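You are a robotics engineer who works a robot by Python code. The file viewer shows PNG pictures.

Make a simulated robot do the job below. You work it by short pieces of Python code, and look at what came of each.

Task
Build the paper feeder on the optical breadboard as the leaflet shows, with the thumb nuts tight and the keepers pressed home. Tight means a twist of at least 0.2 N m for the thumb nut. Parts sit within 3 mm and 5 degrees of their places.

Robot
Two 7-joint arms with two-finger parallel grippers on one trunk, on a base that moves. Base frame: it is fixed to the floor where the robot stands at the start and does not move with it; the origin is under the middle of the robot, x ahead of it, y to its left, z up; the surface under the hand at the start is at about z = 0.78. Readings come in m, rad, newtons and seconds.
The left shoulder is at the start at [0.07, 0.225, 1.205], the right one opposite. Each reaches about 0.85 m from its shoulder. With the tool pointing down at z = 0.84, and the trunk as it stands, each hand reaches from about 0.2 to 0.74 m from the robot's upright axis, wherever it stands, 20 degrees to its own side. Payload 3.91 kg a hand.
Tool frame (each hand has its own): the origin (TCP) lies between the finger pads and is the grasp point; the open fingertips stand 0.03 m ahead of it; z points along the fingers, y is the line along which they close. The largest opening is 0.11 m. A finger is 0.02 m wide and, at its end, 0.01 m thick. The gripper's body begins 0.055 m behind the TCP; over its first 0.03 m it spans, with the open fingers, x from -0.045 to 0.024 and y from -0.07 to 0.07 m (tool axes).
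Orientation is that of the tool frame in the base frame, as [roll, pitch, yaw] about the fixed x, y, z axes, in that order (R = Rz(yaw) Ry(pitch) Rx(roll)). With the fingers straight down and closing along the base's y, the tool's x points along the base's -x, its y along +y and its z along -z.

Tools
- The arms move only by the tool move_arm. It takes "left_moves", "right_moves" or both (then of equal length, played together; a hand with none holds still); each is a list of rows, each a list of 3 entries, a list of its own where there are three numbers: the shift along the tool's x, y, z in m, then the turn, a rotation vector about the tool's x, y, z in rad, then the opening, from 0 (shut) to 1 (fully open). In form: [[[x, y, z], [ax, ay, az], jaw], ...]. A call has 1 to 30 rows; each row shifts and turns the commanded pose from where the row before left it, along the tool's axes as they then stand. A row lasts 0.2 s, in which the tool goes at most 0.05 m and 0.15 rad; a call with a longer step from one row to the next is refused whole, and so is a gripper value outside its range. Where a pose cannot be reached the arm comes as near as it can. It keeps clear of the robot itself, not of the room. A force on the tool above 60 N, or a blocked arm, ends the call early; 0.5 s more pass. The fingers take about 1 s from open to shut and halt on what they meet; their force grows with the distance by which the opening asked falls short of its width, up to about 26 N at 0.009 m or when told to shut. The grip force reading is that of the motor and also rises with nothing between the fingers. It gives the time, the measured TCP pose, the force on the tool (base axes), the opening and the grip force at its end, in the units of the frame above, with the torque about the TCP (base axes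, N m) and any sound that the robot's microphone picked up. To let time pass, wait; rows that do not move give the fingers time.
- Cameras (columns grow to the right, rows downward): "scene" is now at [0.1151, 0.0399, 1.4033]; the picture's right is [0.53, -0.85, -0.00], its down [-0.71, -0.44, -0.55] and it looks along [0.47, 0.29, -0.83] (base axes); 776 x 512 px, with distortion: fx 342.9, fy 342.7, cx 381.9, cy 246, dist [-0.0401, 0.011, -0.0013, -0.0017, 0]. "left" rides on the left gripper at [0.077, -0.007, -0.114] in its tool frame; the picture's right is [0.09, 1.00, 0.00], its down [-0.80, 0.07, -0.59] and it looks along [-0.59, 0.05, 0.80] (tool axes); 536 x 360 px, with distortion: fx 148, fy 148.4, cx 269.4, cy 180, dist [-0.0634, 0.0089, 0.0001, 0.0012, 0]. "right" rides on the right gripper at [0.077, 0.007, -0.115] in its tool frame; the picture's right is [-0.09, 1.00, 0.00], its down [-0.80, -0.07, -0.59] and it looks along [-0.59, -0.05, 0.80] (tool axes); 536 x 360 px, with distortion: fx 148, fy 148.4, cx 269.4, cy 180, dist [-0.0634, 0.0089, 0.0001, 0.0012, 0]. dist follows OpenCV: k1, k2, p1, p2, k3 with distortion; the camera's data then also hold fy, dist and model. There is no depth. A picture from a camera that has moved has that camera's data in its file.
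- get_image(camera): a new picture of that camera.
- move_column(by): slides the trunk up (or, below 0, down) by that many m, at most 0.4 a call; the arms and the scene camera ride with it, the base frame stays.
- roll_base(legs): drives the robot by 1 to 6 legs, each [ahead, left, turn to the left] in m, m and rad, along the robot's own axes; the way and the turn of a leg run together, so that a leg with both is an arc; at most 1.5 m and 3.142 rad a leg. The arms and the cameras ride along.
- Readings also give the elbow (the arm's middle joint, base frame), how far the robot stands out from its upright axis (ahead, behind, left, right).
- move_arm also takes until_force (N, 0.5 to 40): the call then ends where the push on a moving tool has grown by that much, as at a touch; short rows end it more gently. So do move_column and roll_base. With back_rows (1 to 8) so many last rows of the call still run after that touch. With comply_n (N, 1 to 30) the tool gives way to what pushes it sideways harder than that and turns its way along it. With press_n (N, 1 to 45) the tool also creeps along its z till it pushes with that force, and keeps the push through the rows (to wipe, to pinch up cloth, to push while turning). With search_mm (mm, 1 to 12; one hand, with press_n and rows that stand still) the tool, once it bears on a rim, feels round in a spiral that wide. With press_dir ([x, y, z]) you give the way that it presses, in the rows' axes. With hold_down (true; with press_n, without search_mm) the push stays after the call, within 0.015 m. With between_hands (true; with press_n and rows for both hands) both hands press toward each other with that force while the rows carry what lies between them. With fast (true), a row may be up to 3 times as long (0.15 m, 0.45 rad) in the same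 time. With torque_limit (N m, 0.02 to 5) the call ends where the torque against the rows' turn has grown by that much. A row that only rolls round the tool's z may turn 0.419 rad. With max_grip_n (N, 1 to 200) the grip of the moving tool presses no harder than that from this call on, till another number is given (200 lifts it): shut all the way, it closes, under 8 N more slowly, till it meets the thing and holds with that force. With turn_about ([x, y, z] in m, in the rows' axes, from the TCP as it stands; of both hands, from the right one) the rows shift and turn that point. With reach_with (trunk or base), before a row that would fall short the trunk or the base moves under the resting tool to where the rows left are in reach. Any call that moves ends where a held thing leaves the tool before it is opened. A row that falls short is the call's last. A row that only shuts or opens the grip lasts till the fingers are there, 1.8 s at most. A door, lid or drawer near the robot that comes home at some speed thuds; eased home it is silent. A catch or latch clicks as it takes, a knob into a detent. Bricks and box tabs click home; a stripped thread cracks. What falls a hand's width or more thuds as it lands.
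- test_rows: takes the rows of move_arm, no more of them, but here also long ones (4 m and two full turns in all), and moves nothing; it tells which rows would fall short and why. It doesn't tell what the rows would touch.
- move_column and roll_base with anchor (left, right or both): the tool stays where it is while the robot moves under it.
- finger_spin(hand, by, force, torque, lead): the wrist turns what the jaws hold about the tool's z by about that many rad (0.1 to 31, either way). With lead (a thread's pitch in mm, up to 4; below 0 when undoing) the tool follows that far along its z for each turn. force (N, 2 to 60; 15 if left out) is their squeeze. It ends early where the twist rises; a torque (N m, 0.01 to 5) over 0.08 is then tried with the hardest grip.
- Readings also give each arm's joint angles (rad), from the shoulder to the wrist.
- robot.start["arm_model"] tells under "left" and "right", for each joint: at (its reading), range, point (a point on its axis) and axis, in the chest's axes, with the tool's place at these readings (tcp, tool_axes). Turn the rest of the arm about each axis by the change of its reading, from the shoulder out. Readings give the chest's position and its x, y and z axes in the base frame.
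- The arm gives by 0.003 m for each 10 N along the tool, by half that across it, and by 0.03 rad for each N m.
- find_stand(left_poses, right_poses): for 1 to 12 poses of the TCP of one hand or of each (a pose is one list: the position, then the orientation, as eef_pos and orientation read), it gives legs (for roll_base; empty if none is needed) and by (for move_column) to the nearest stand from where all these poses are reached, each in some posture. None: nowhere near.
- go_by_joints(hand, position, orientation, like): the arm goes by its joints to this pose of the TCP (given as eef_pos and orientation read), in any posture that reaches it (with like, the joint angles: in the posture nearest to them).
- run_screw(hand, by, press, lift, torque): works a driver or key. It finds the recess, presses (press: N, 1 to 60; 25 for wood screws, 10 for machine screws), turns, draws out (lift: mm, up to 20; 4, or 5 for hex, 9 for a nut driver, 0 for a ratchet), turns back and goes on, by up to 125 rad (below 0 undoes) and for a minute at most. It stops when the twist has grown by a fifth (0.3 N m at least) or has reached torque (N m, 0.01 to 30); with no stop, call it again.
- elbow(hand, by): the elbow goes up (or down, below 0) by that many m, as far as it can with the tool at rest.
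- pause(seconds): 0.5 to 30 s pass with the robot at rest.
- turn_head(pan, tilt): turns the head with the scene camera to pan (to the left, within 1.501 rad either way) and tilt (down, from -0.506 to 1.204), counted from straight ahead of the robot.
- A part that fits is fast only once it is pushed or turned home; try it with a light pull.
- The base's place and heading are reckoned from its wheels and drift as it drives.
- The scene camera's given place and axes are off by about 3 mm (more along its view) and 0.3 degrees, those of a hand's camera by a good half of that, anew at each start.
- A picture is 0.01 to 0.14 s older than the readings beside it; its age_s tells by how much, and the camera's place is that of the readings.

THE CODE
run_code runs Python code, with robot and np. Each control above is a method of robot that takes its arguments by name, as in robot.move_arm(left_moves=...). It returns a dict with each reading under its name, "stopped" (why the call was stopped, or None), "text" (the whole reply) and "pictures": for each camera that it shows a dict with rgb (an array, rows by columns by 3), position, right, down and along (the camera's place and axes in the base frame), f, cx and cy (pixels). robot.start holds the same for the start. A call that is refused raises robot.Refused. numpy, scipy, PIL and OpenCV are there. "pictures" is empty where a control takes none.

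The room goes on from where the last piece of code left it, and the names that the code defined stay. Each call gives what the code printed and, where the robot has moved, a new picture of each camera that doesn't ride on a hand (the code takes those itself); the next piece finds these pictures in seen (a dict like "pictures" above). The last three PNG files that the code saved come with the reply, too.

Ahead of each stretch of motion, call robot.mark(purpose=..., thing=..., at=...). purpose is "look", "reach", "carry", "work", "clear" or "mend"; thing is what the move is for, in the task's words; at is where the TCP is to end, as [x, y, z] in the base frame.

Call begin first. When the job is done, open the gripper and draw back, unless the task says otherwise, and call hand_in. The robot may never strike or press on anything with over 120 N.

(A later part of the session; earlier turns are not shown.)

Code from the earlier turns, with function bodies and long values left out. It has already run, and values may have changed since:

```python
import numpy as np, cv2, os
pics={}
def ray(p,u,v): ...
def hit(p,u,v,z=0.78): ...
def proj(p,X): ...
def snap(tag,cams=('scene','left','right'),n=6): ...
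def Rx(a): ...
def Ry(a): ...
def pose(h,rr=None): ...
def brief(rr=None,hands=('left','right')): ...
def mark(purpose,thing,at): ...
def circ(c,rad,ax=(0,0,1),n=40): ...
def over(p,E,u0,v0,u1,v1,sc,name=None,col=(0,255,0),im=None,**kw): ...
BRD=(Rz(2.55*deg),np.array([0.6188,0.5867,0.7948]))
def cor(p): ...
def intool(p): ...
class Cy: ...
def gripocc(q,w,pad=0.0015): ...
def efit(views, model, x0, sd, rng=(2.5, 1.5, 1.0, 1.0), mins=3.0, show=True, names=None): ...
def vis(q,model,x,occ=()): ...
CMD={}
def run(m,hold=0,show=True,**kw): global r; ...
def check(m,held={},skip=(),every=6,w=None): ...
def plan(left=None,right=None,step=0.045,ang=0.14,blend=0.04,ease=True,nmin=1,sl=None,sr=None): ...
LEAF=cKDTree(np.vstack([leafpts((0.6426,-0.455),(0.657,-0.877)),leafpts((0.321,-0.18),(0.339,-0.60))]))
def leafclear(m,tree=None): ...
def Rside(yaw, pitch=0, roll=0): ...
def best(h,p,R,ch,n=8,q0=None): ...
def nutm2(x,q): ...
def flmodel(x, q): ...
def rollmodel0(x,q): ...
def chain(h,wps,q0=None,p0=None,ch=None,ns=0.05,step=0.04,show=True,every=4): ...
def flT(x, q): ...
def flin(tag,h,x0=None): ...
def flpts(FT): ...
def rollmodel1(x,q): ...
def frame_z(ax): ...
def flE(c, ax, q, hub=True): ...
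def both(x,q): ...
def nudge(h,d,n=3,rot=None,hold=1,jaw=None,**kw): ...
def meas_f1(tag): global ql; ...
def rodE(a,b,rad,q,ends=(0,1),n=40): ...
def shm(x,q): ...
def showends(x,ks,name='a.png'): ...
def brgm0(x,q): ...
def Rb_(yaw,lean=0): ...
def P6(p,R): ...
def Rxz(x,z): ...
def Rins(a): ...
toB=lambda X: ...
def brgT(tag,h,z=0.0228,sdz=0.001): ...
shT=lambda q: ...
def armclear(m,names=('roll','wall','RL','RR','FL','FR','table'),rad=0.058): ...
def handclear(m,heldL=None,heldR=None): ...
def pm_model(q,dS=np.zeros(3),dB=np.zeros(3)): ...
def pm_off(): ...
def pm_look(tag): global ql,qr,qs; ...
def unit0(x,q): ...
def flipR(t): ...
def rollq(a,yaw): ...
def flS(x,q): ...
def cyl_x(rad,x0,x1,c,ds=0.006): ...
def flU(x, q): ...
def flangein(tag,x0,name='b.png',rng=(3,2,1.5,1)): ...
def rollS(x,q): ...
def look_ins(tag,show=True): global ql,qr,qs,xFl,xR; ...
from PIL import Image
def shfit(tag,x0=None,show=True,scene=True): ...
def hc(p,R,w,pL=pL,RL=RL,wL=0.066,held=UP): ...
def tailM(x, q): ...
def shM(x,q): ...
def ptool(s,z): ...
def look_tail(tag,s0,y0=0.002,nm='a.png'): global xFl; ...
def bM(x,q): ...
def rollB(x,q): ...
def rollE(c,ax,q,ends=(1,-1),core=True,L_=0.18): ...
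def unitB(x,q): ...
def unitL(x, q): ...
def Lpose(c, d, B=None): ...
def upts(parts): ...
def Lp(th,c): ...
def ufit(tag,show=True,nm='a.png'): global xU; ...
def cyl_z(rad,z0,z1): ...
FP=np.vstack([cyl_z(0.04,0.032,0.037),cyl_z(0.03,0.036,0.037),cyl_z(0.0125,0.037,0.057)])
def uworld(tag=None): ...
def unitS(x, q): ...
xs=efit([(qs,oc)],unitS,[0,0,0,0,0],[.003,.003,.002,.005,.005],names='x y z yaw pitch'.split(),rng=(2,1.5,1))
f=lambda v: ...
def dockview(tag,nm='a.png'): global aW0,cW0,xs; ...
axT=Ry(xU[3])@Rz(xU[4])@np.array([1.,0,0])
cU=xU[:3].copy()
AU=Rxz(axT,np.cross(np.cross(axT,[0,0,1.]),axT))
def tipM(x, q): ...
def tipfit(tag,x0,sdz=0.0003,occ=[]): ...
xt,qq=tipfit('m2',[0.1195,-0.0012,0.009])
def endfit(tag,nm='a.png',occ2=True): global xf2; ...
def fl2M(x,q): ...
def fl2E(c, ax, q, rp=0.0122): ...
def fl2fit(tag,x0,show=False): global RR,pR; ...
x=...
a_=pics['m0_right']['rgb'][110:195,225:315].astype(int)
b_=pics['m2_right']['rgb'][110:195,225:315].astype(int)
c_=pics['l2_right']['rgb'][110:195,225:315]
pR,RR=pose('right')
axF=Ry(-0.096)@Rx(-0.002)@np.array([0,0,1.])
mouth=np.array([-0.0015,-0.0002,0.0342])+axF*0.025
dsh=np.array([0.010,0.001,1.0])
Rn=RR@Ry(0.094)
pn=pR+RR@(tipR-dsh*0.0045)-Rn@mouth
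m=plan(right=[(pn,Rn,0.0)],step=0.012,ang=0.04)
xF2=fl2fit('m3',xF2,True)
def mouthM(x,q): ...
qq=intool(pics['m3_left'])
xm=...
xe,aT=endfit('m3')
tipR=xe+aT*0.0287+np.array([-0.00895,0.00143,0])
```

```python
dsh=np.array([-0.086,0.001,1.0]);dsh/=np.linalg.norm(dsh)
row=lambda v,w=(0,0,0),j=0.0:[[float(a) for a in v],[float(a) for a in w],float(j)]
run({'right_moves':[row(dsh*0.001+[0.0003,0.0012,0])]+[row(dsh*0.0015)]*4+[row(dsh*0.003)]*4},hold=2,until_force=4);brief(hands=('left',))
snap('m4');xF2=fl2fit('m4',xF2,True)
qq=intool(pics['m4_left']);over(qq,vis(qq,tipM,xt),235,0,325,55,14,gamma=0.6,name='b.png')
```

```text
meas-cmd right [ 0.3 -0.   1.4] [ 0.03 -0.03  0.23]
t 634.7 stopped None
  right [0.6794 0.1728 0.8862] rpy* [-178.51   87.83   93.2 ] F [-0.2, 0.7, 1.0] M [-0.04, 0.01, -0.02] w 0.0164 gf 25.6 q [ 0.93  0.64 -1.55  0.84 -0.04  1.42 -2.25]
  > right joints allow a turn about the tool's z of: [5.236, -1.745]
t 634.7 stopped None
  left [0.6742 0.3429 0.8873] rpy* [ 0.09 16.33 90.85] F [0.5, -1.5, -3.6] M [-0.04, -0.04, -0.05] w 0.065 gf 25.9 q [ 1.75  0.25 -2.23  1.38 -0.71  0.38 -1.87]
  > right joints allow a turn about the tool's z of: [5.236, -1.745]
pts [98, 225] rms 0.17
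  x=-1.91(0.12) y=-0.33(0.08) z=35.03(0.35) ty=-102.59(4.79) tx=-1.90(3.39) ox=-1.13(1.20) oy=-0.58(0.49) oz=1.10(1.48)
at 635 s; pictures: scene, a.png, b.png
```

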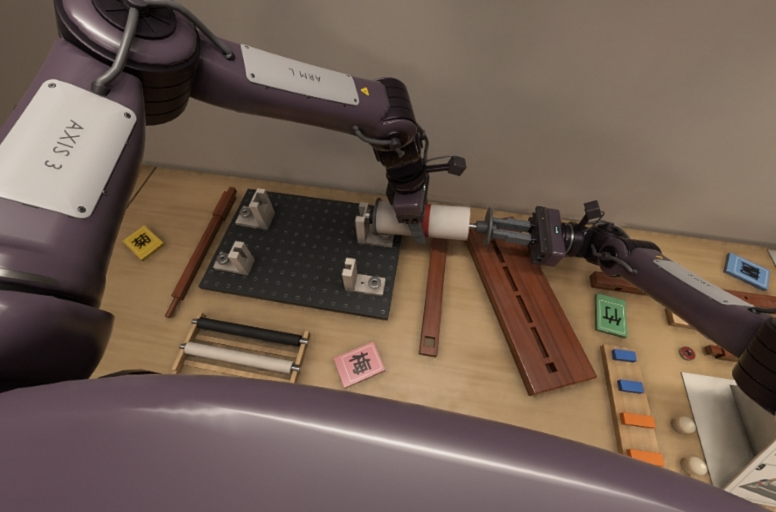

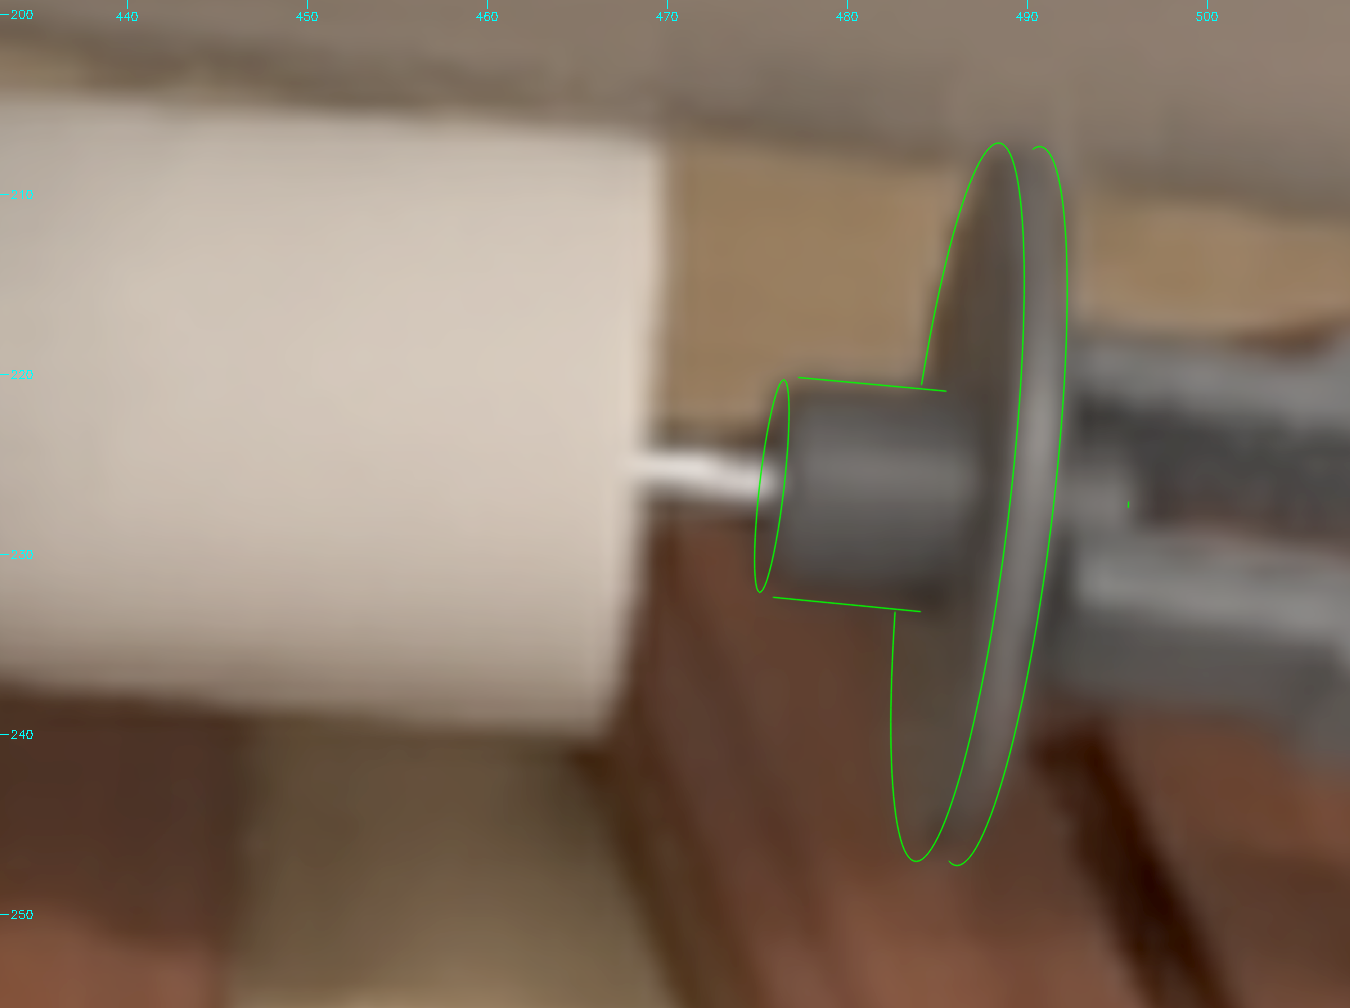

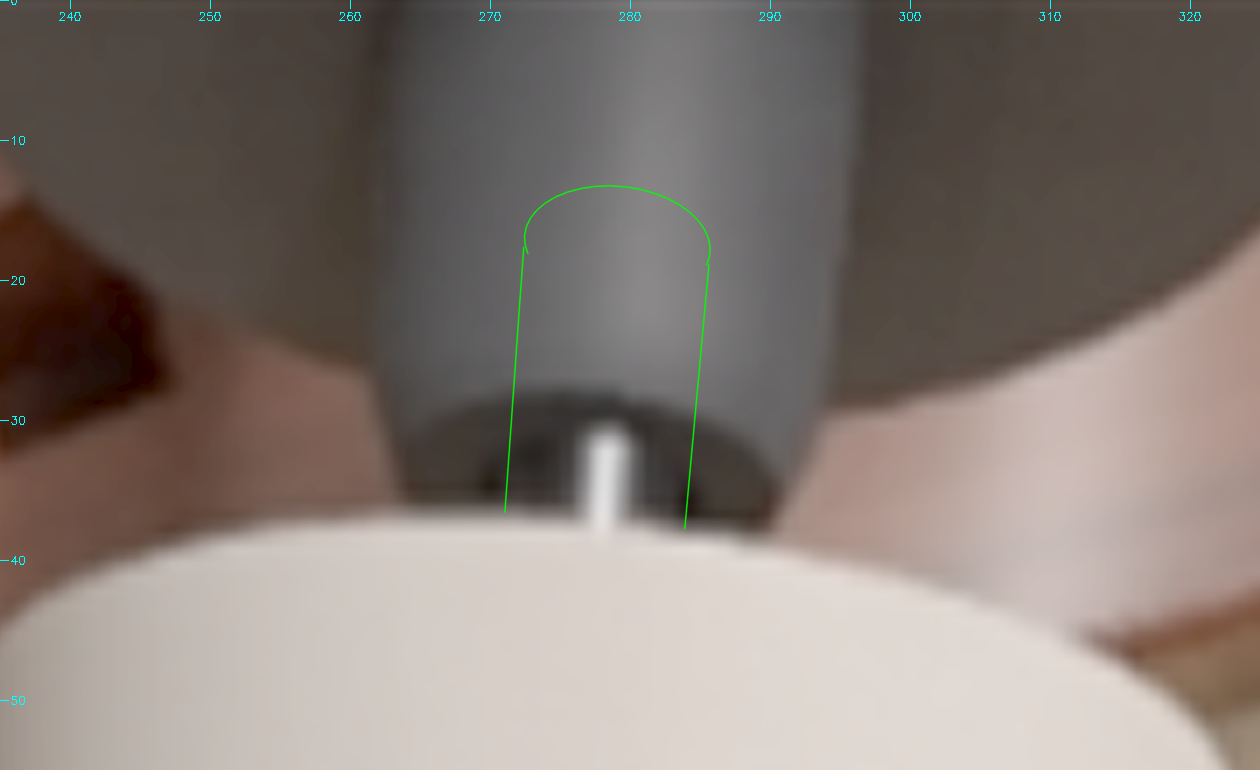

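```python
pR,RR=CMD['right'];pL,RLh=pose('left');W=RLh@AU
mouth=np.array([-0.0019,-0.0003,0.035])+Ry(-0.102)@np.array([0,0,0.025])
mw=pR+RR@mouth;Rn=RR@Ry(-0.018)
pn=mw+W@np.array([-0.011,0.0014,-0.0083])-Rn@mouth;pm=mw+W@np.array([-0.006,0.0003,-0.0012])-RR@mouth
m=plan(right=[(pm,RR@Ry(-0.004),0.0),(pn,Rn,0.0)],step=0.003,blend=0.002,ease=False)
run(m,hold=2,until_force=5);brief(hands=('left',))
snap('m5');xF2=fl2fit('m5',xF2,True)
def plugM(x,q):
    c=cU+AU@x[:3];d=AU@np.array([1,x[3],x[4]]);d/=np.linalg.norm(d)
    E,O=fl2E(c+d*0.025,-d,q);return [e for e in E],O+[Cy(0.0335,-0.09,0.0905,frame_z(axT),cU)]
qq=intool(pics['m5_left'])
xm=efit([(qq,[])],plugM,[0.094,0.0,0.0,0,0],[.002,.002,.002,.01,.01],names='along aside down yaw pitch'.split(),rng=(2.5,2,1.5,1),mins=1.5)
over(qq,vis(qq,plugM,xm),215,0,345,70,10,gamma=0.6,name='b.png')
c,a=uworld('m5');dockview('m5','c.png');pR,RR=pose('right');axw=RR@Ry(xF2[3])@Rx(xF2[4])@[0,0,1.];mw=pR+RR@xF2[:3]+xF2[5:8]+axw*0.025
print('mouth in unit axes (scene)',W.T@(mw-c-xs[:3])*1000,'axis',W.T@-axw)
```

```text
meas-cmd right [ 0.2  0.5 -1.4] [ 0.32 -0.06 -0.06]
t 636.4 stopped None
  right [0.6777 0.185  0.8918] rpy* [-179.37   88.58   92.05] F [1.1, 0.0, -0.9] M [-0.06, -0.02, 0.0] w 0.0164 gf 26.1 q [ 0.94  0.67 -1.56  0.92 -0.05  1.35 -2.24]
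  > right joints allow a turn about the tool's z of: [5.411, -1.92]
t 636.4 stopped None
  left [0.6737 0.3453 0.887 ] rpy* [ 0.09 16.33 90.96] F [-0.2, -0.7, -3.5] M [-0.04, 0.02, 0.03] w 0.065 gf 26.2 q [ 1.75  0.25 -2.23  1.38 -0.71  0.38 -1.87]
  > right joints allow a turn about the tool's z of: [5.411, -1.92]
pts [96, 218] rms 0.17
  x=-1.96(0.13) y=-0.37(0.08) z=35.24(0.36) ty=-99.67(4.50) tx=-5.72(3.13) ox=0.14(1.20) oy=-1.10(0.48) oz=2.25(1.48)
pts [74] rms 0.21
  along=95.58(0.11) aside=-0.51(0.10) down=1.39(0.44) yaw=-11.94(2.01) pitch=19.48(5.18)
pts [118] rms 0.15
  x=0.75(0.42) y=-1.52(0.12) z=-0.29(0.56) yaw=4.66(2.99) pitch=-2.55(3.79)
roll centre (scene) [ 0.049  -0.2399  0.0832]
mouth in unit axes (scene) [95.0681  0.014  -1.5462] axis [ 0.9999 -0.0011  0.0161]
at 636 s; pictures: scene, a.png, b.png, c.png
```

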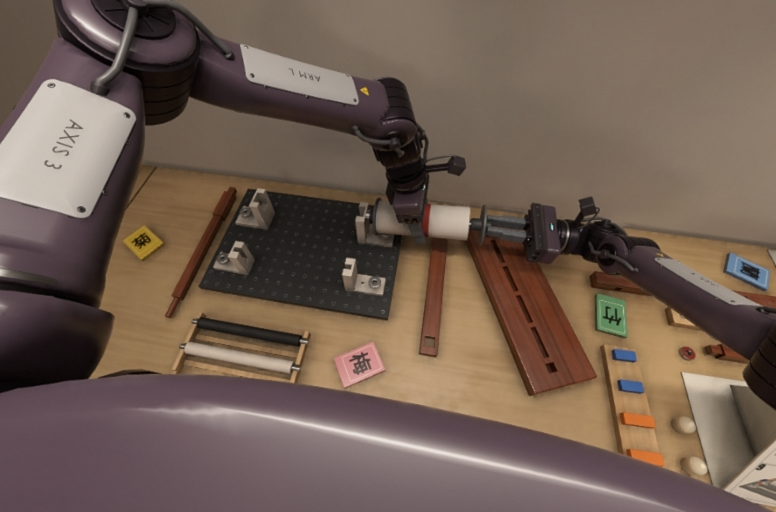

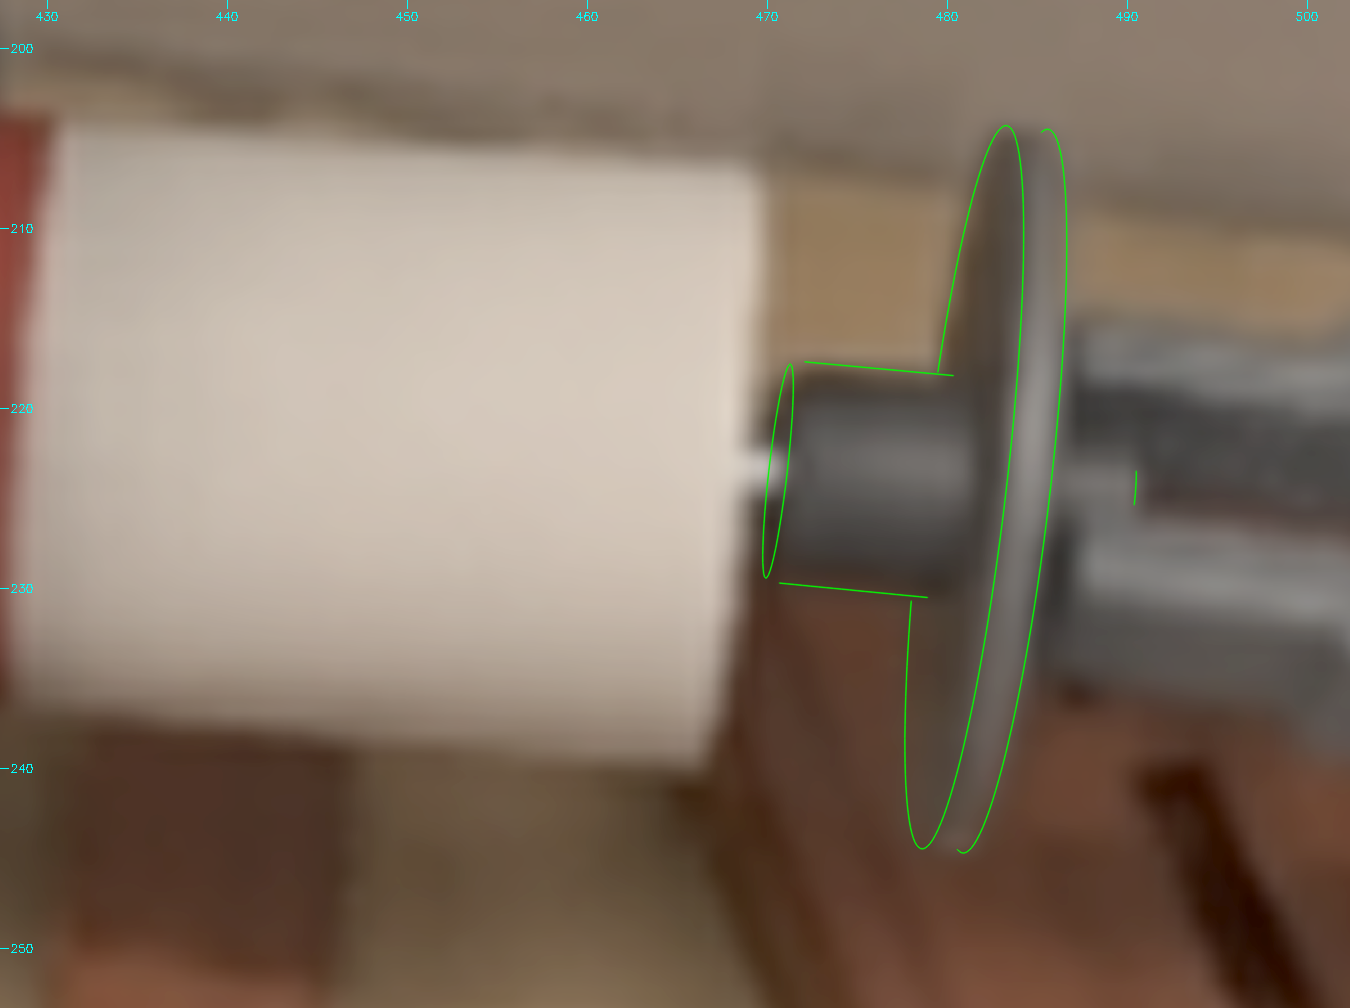

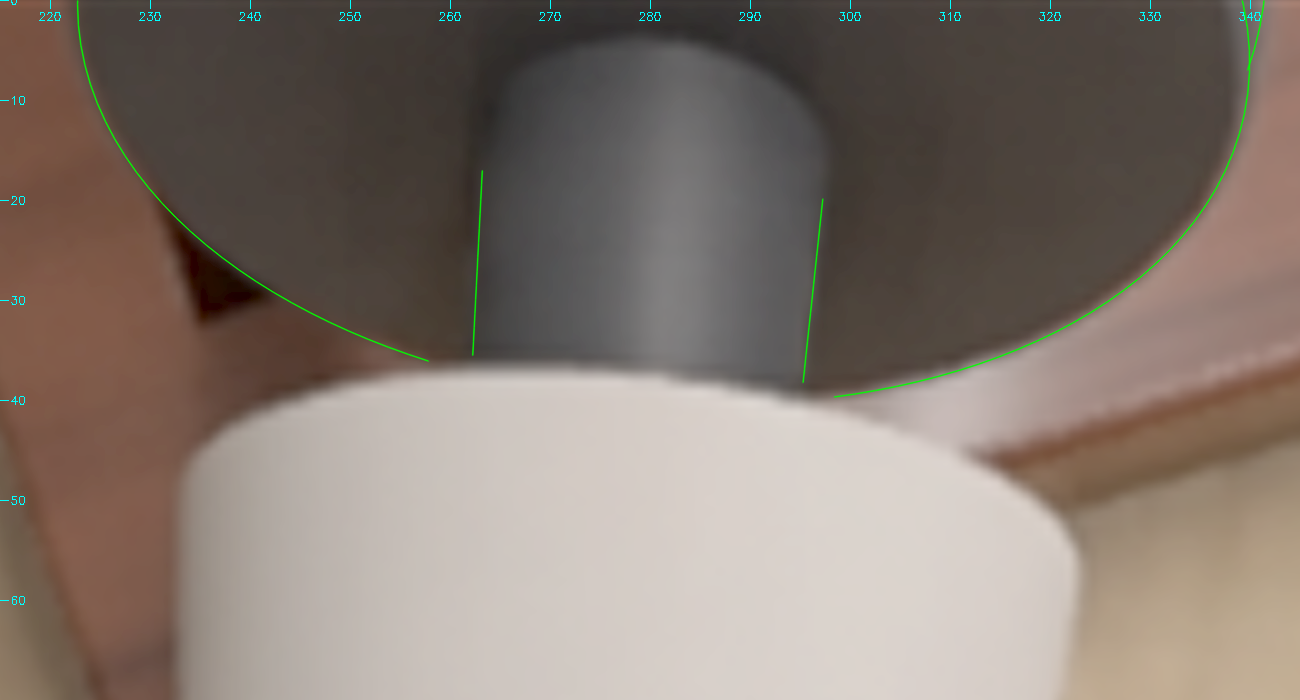

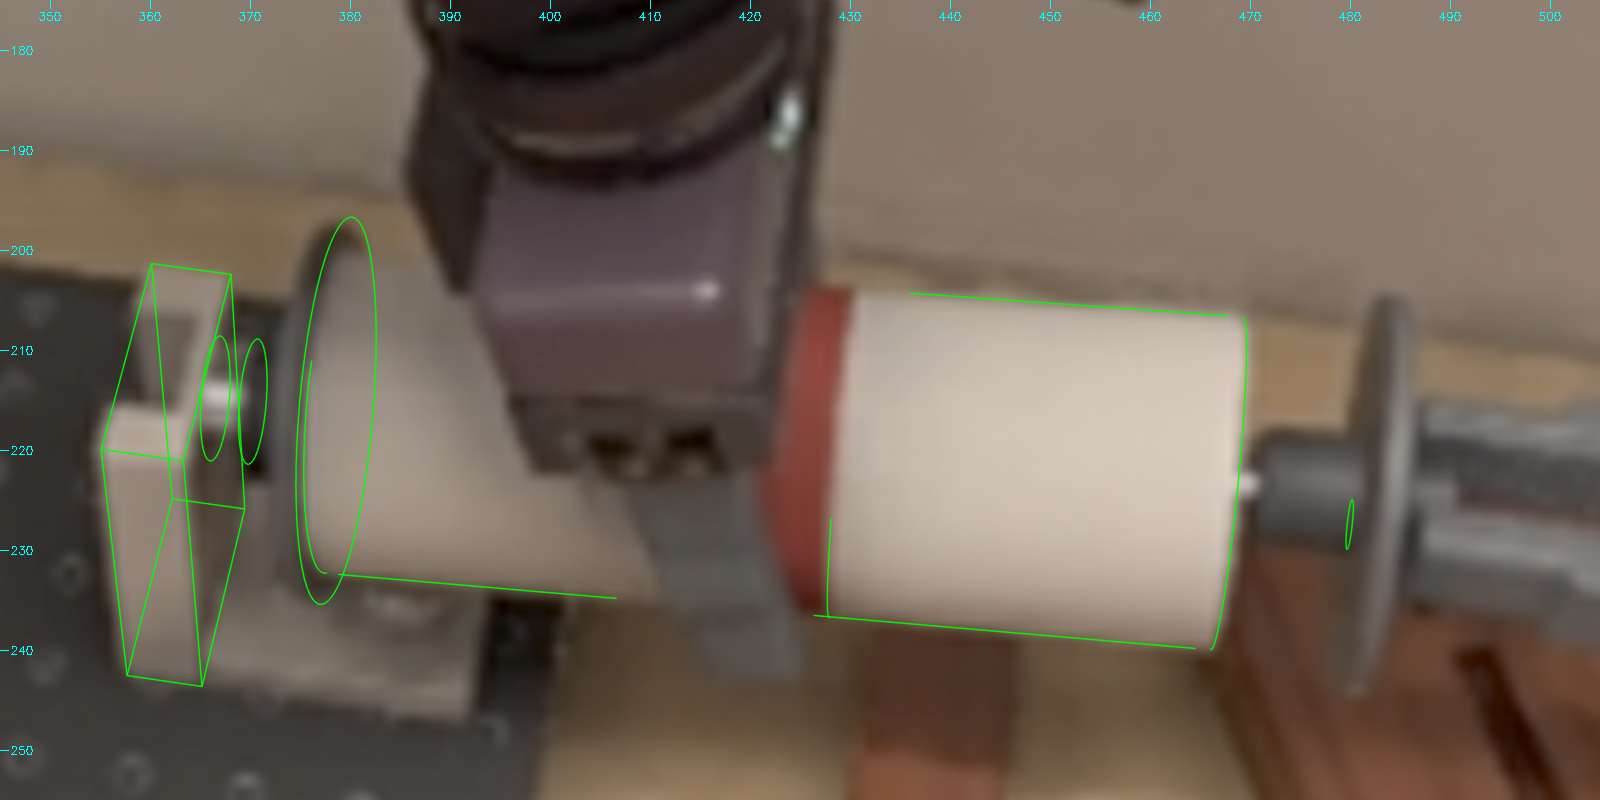

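```python
pR,RR=CMD['right'];d_=RR.T@(W@np.array([-1.,0,0]))
run({'right_moves':[row(d_*0.003+RR.T@W@[0,0.0003,-0.0003])]+[row(d_*0.002)]*3+[row(d_*0.004)]*3+[row(d_*0.0012)]*7},hold=2,until_force=5);brief(hands=('left',))
snap('m6');xF2=fl2fit('m6',xF2,True)
qq=intool(pics['m6_left']);over(qq,[],205,0,355,90,9,gamma=0.6,name='b.png')
c,a=uworld('m6');dockview('m6','c.png');pR,RR=pose('right');axw=RR@Ry(xF2[3])@Rx(xF2[4])@[0,0,1.];mw=pR+RR@xF2[:3]+xF2[5:8]+axw*0.005
print('inner face in unit axes (scene)',W.T@(mw-c-xs[:3])*1000,'axis',W.T@-axw)
```

```text
t 639.8 stopped stopped in row 14 (right hand): the force on the tool changed by as much as was asked; the commanded pose now lies on the row's line, as far along as the tool got
  right [0.6762 0.2102 0.8909] rpy* [-178.28   88.75   92.91] F [0.1, -1.1, -1.3] M [-0.05, 0.02, -0.09] w 0.0164 gf 25.9 q [ 0.94  0.65 -1.56  0.96 -0.04  1.29 -2.24]
  > right joints allow a turn about the tool's z of: [5.411, -1.92]
  > stopped in row 14 (right hand): the force on the tool changed by as much as was asked; the commanded pose now lies on the row's line, as far along as the tool got
t 639.8 stopped stopped in row 14 (right hand): the force on the tool changed by as much as was asked; the commanded pose now lies on the row's line, as far along as the tool got
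  left [0.6742 0.3453 0.8866] rpy* [ 0.03 16.27 90.79] F [1.1, -0.8, -3.0] M [-0.06, 0.0, -0.07] w 0.065 gf 26.0 q [ 1.75  0.25 -2.23  1.37 -0.7   0.38 -1.87]
  > right joints allow a turn about the tool's z of: [5.411, -1.92]
  > stopped in row 14 (right hand): the force on the tool changed by as much as was asked; the commanded pose now lies on the row's line, as far along as the tool got
pts [81, 140] rms 0.22
  x=-1.77(0.12) y=-0.41(0.08) z=33.25(0.44) ty=-134.41(6.69) tx=2.60(4.41) ox=-0.55(1.46) oy=1.29(0.52) oz=1.93(1.64)
pts [118] rms 0.17
  x=1.63(0.42) y=-1.30(0.12) z=-1.45(0.57) yaw=5.88(3.00) pitch=-3.91(3.80)
roll centre (scene) [ 0.0504 -0.2397  0.0817]
inner face in unit axes (scene) [89.7775  2.9784 -3.7216] axis [ 0.9998 -0.0054 -0.0216]
at 640 s; pictures: scene, a.png, b.png, c.png
```

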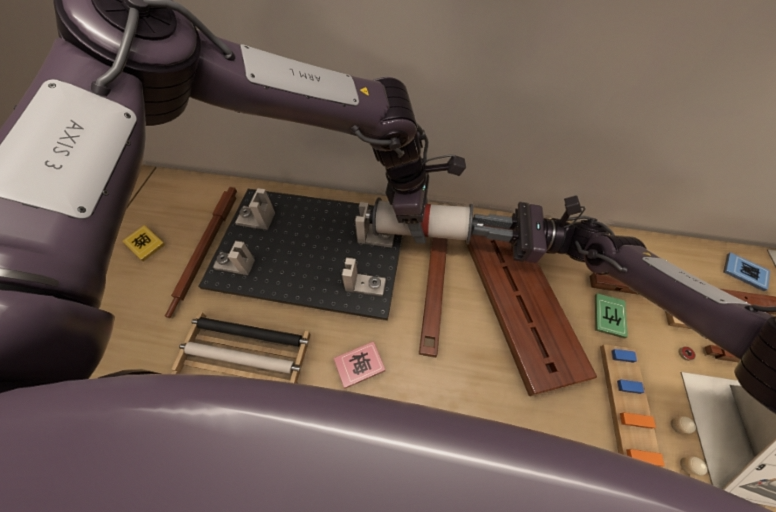

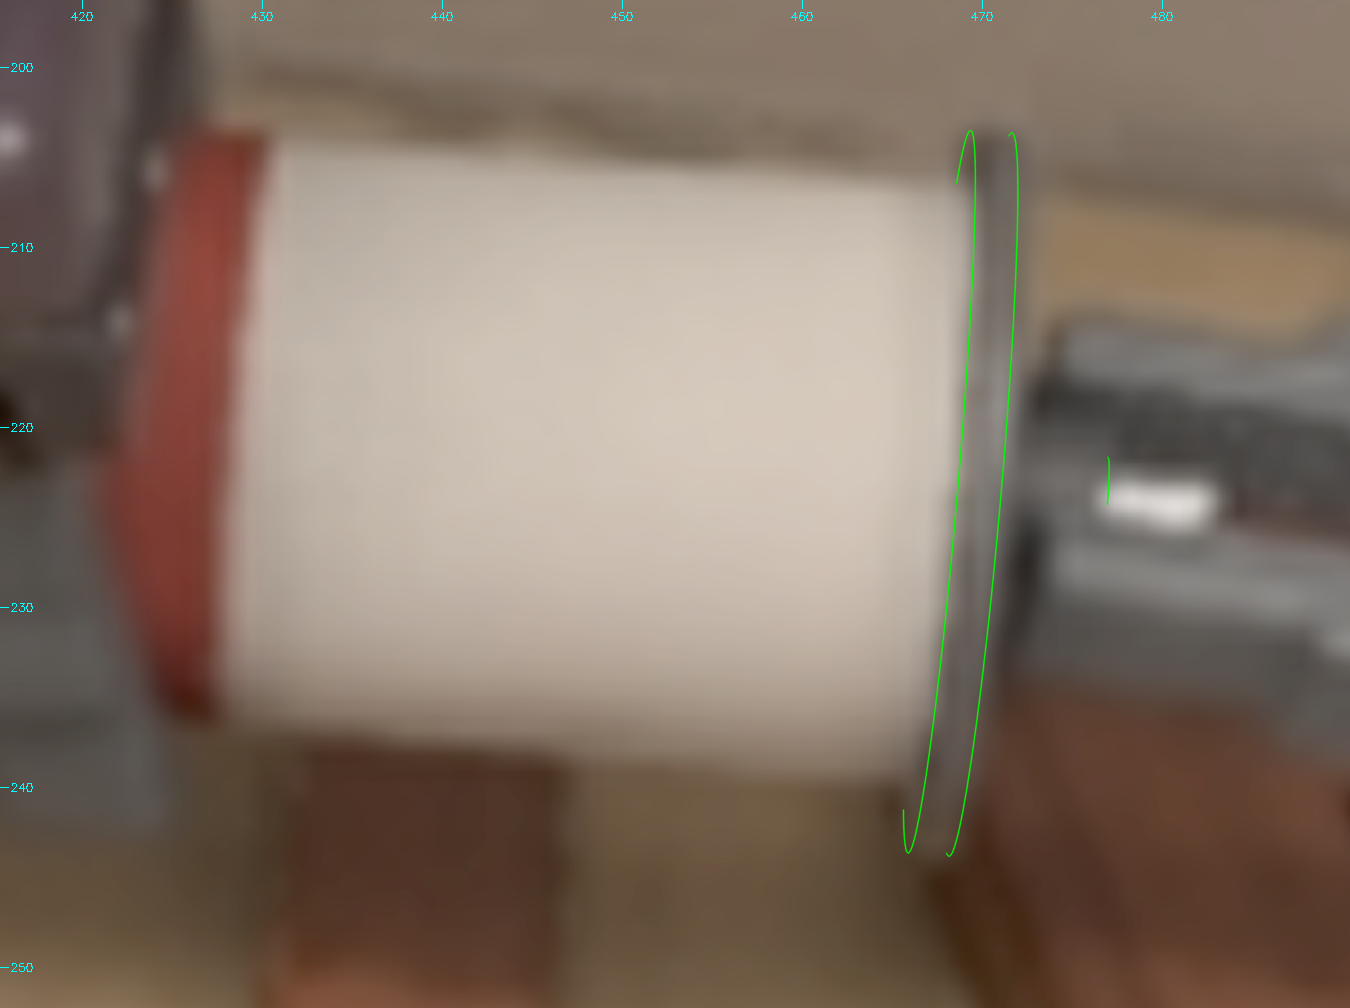

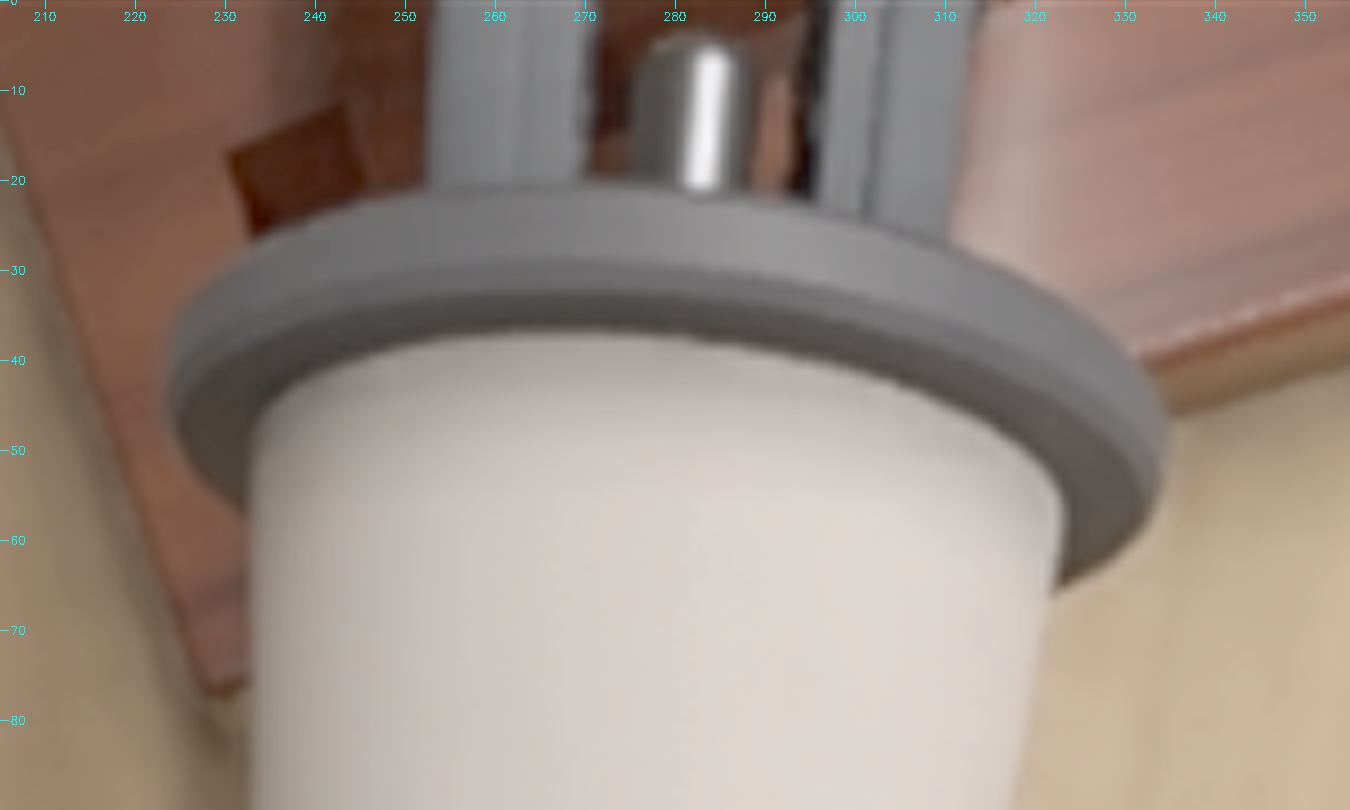

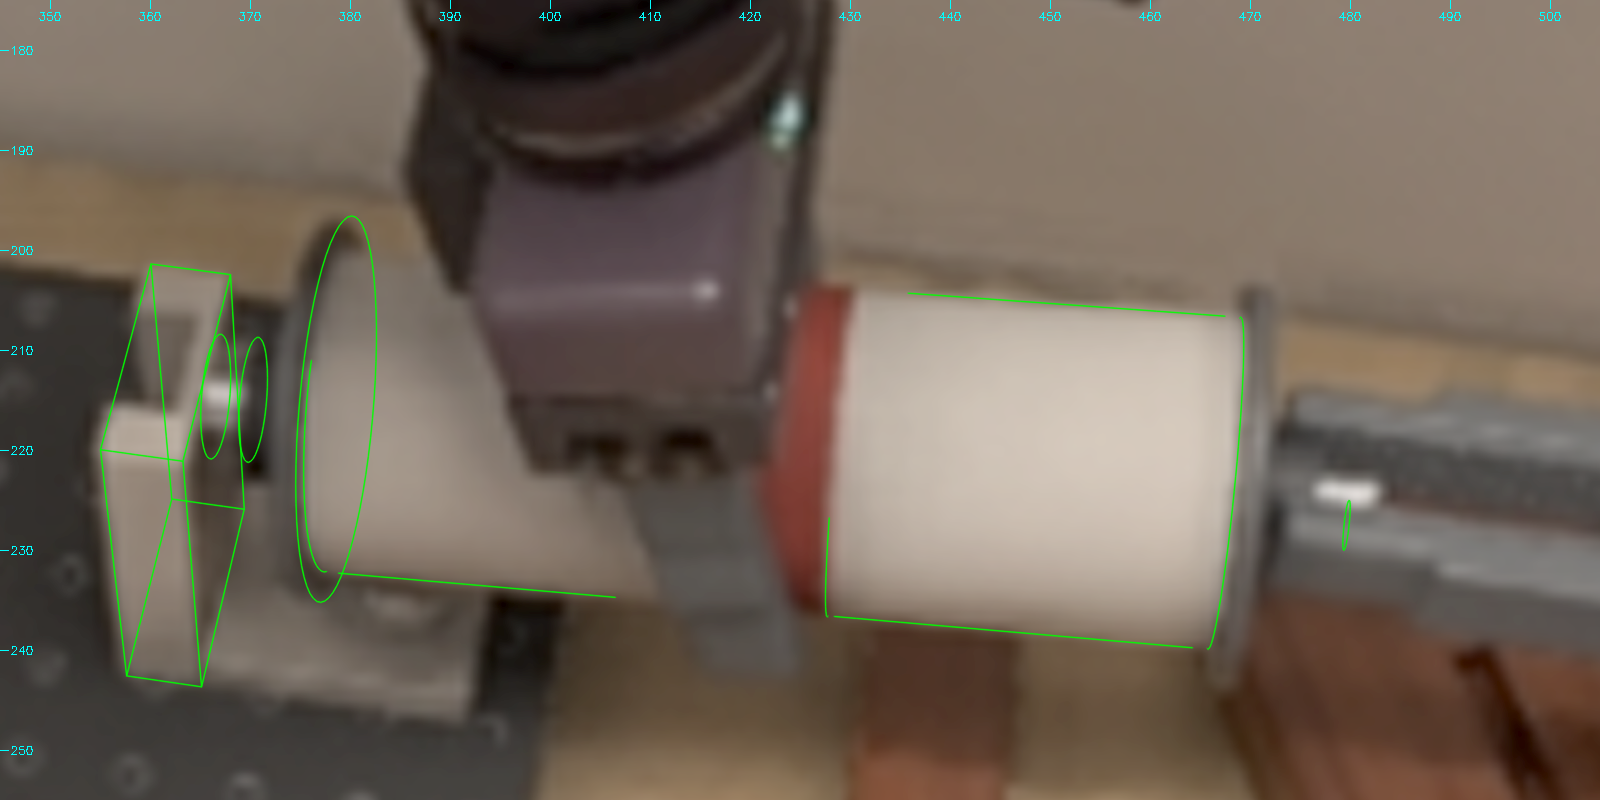

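```python
qs=cor(pics['m2_scene']);over(qs,[],600,290,776,512,5,gamma=0.9,name='a.png',ticks=20)
qs0=cor(pics['m0_scene']);over(qs0,[],600,290,776,512,5,gamma=0.9,name='b.png',ticks=20)
X=LEAF.data;A=X[X[:,2]>1.04];print(len(X),np.unique(np.round(A[:,0],3))[:40],A[:,1].max())
for k in ('M_scene','N_scene','O_scene'): print(k,pics[k]['position'],pics[k]['along'])
Image.fromarray(pics['N_scene']['rgb']).resize((1552,1024),Image.LANCZOS).save('c.png')
```

```text
4800 [0.456 0.457 0.458 0.459 0.46  0.461 0.462 0.463 0.464 0.465 0.466 0.467 0.468 0.469 0.47  0.471 0.472 0.473 0.474 0.778 0.779 0.78  0.781 0.782 0.783 0.784
 0.785 0.786 0.787 0.788 0.789 0.79  0.791 0.792] -0.18
M_scene [ 0.2573 -0.081   1.4917] [ 0.5377 -0.2114 -0.8162]
N_scene [ 0.2591 -0.0807  1.4837] [ 0.5367 -0.2116 -0.8168]
O_scene [ 0.2594 -0.081   1.4836] [ 0.5366 -0.2115 -0.8169]
at 640 s; pictures: a.png, b.png, c.png
```

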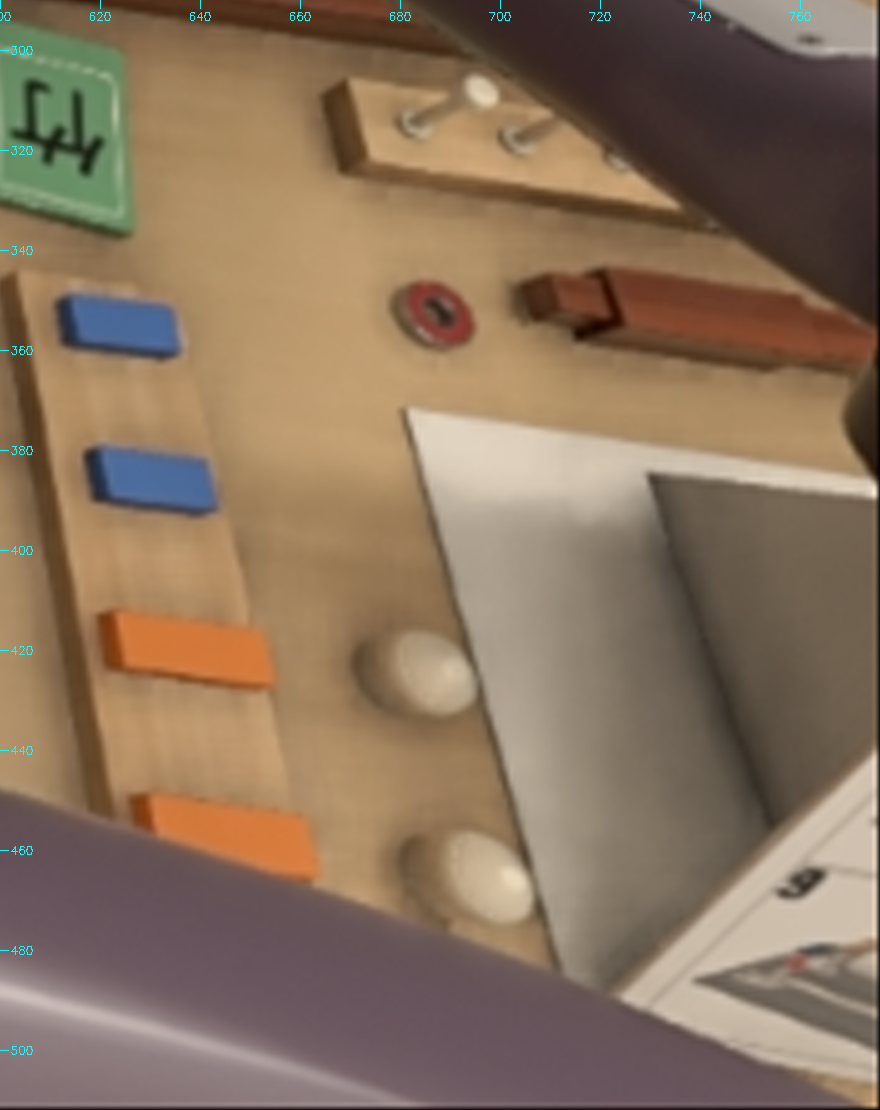

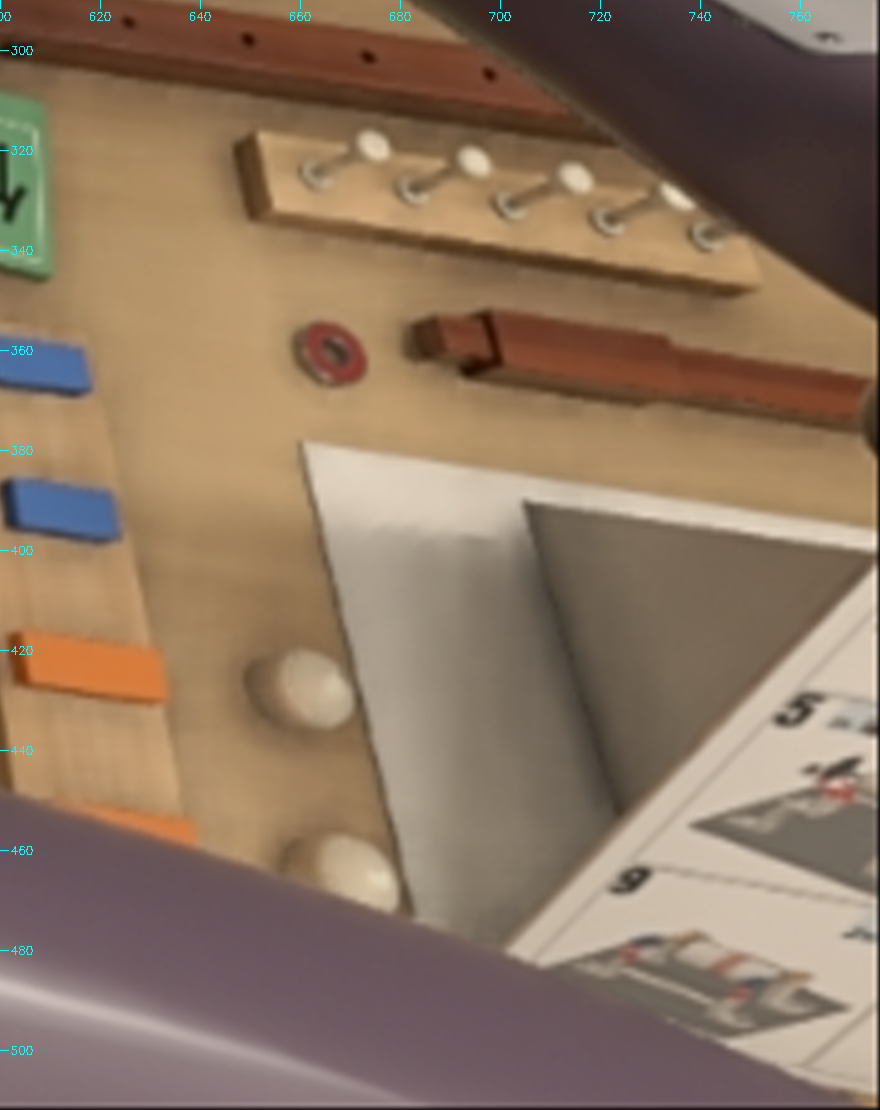

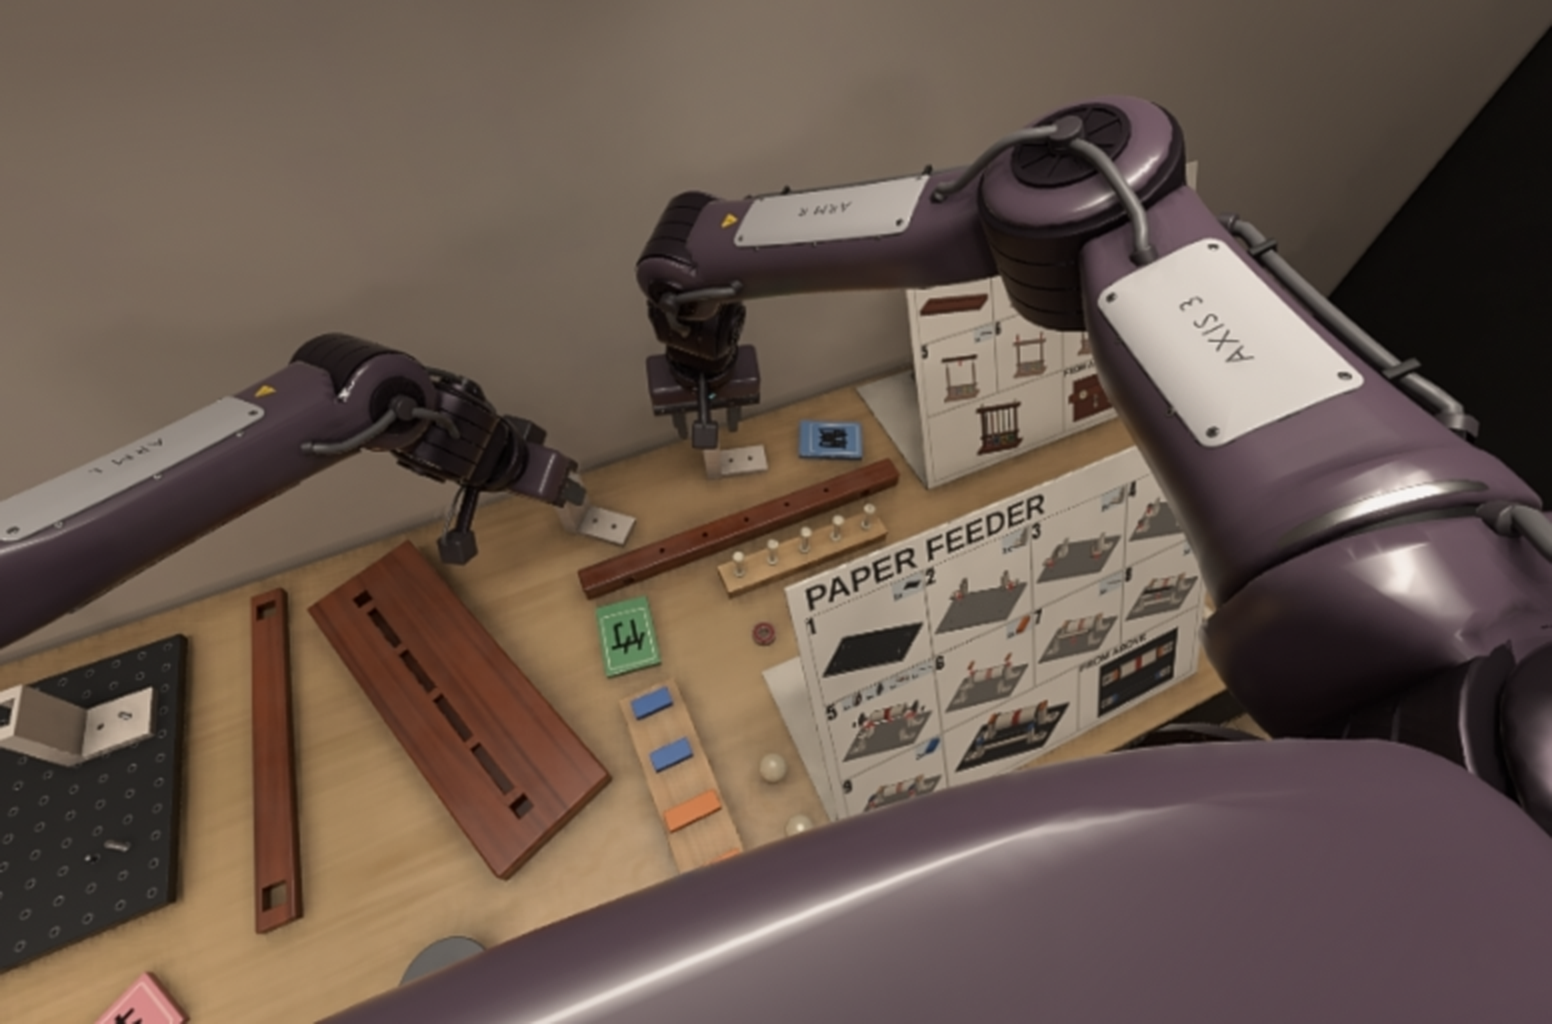

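```python
TZw=BRD[1][2]-0.018;qN=cor(pics['N_scene'])
b_now=hit(qs,688,352.5,TZw+0.008);b_m0=hit(qs0,666.8,360.2,TZw+0.008);b_N=hit(qN,382.2,316.7,TZw+0.008);print('bearing',b_now,b_m0,b_N)
pl_now=hit(qs,681,371.5,TZw+0.001);pl_N=hit(qN,381.5,336.5,TZw+0.001);print('plate corner',pl_now,pl_N,'plate edge',hit(qs,712,485,TZw+0.001))
off=((b_now-b_N)+(pl_now-pl_N))/2;print('offset',off)
for z in (1.03,1.045,1.06): print('corner',z,hit(qN,393,293,z)+off,'top right',hit(qN,560,228,z)+off)
# the left edge: planes from two views
def plane(q,a,b,o=0): n=np.cross(ray(q,*a),ray(q,*b));n/=np.linalg.norm(n);return n,n@(np.array(q['position'])+o)
n1,d1=plane(qN,(393,293),(418,409),off);n2,d2=plane(qs0,(775,401),(701,479));n3,d3=plane(qs,(775,440),(723,489))
for z in (0.80,0.9,1.0,1.045):
    A=np.array([n1[:2],n2[:2],n3[:2]]);b=np.array([d1-n1[2]*z,d2-n2[2]*z,d3-n3[2]*z]);print(z,np.linalg.lstsq(A,b,rcond=None)[0])
print('post end',hit(qs,705,350,TZw+0.01),hit(qs,708,345,TZw+0.017),'peg block',hit(qs,668,325,TZw),hit(qs,669,306,TZw+0.015))
```

```text
bearing [ 0.5301 -0.2062  0.7877] [ 0.5305 -0.2056  0.7877] [ 0.5402 -0.1914  0.7877]
plate corner [ 0.4926 -0.189   0.7807] [ 0.5018 -0.1748  0.7807] plate edge [ 0.3134 -0.1929  0.7807]
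offset [-0.0096 -0.0145  0.    ]
corner 1.03 [ 0.4604 -0.195   1.03  ] top right [ 0.4703 -0.5035  1.03  ]
corner 1.045 [ 0.4533 -0.1917  1.045 ] top right [ 0.4629 -0.4898  1.045 ]
corner 1.06 [ 0.4462 -0.1883  1.06  ] top right [ 0.4555 -0.4761  1.06  ]
0.8 [ 0.3111 -0.1946]
0.9 [ 0.3686 -0.1933]
1.0 [ 0.4261 -0.1919]
1.045 [ 0.452  -0.1914]
post end [ 0.5403 -0.239   0.7897] [ 0.5485 -0.2415  0.7967] peg block [ 0.5853 -0.187   0.7797] [ 0.6208 -0.1871  0.7947]
at 640 s; pictures: none, as the robot has not moved
```

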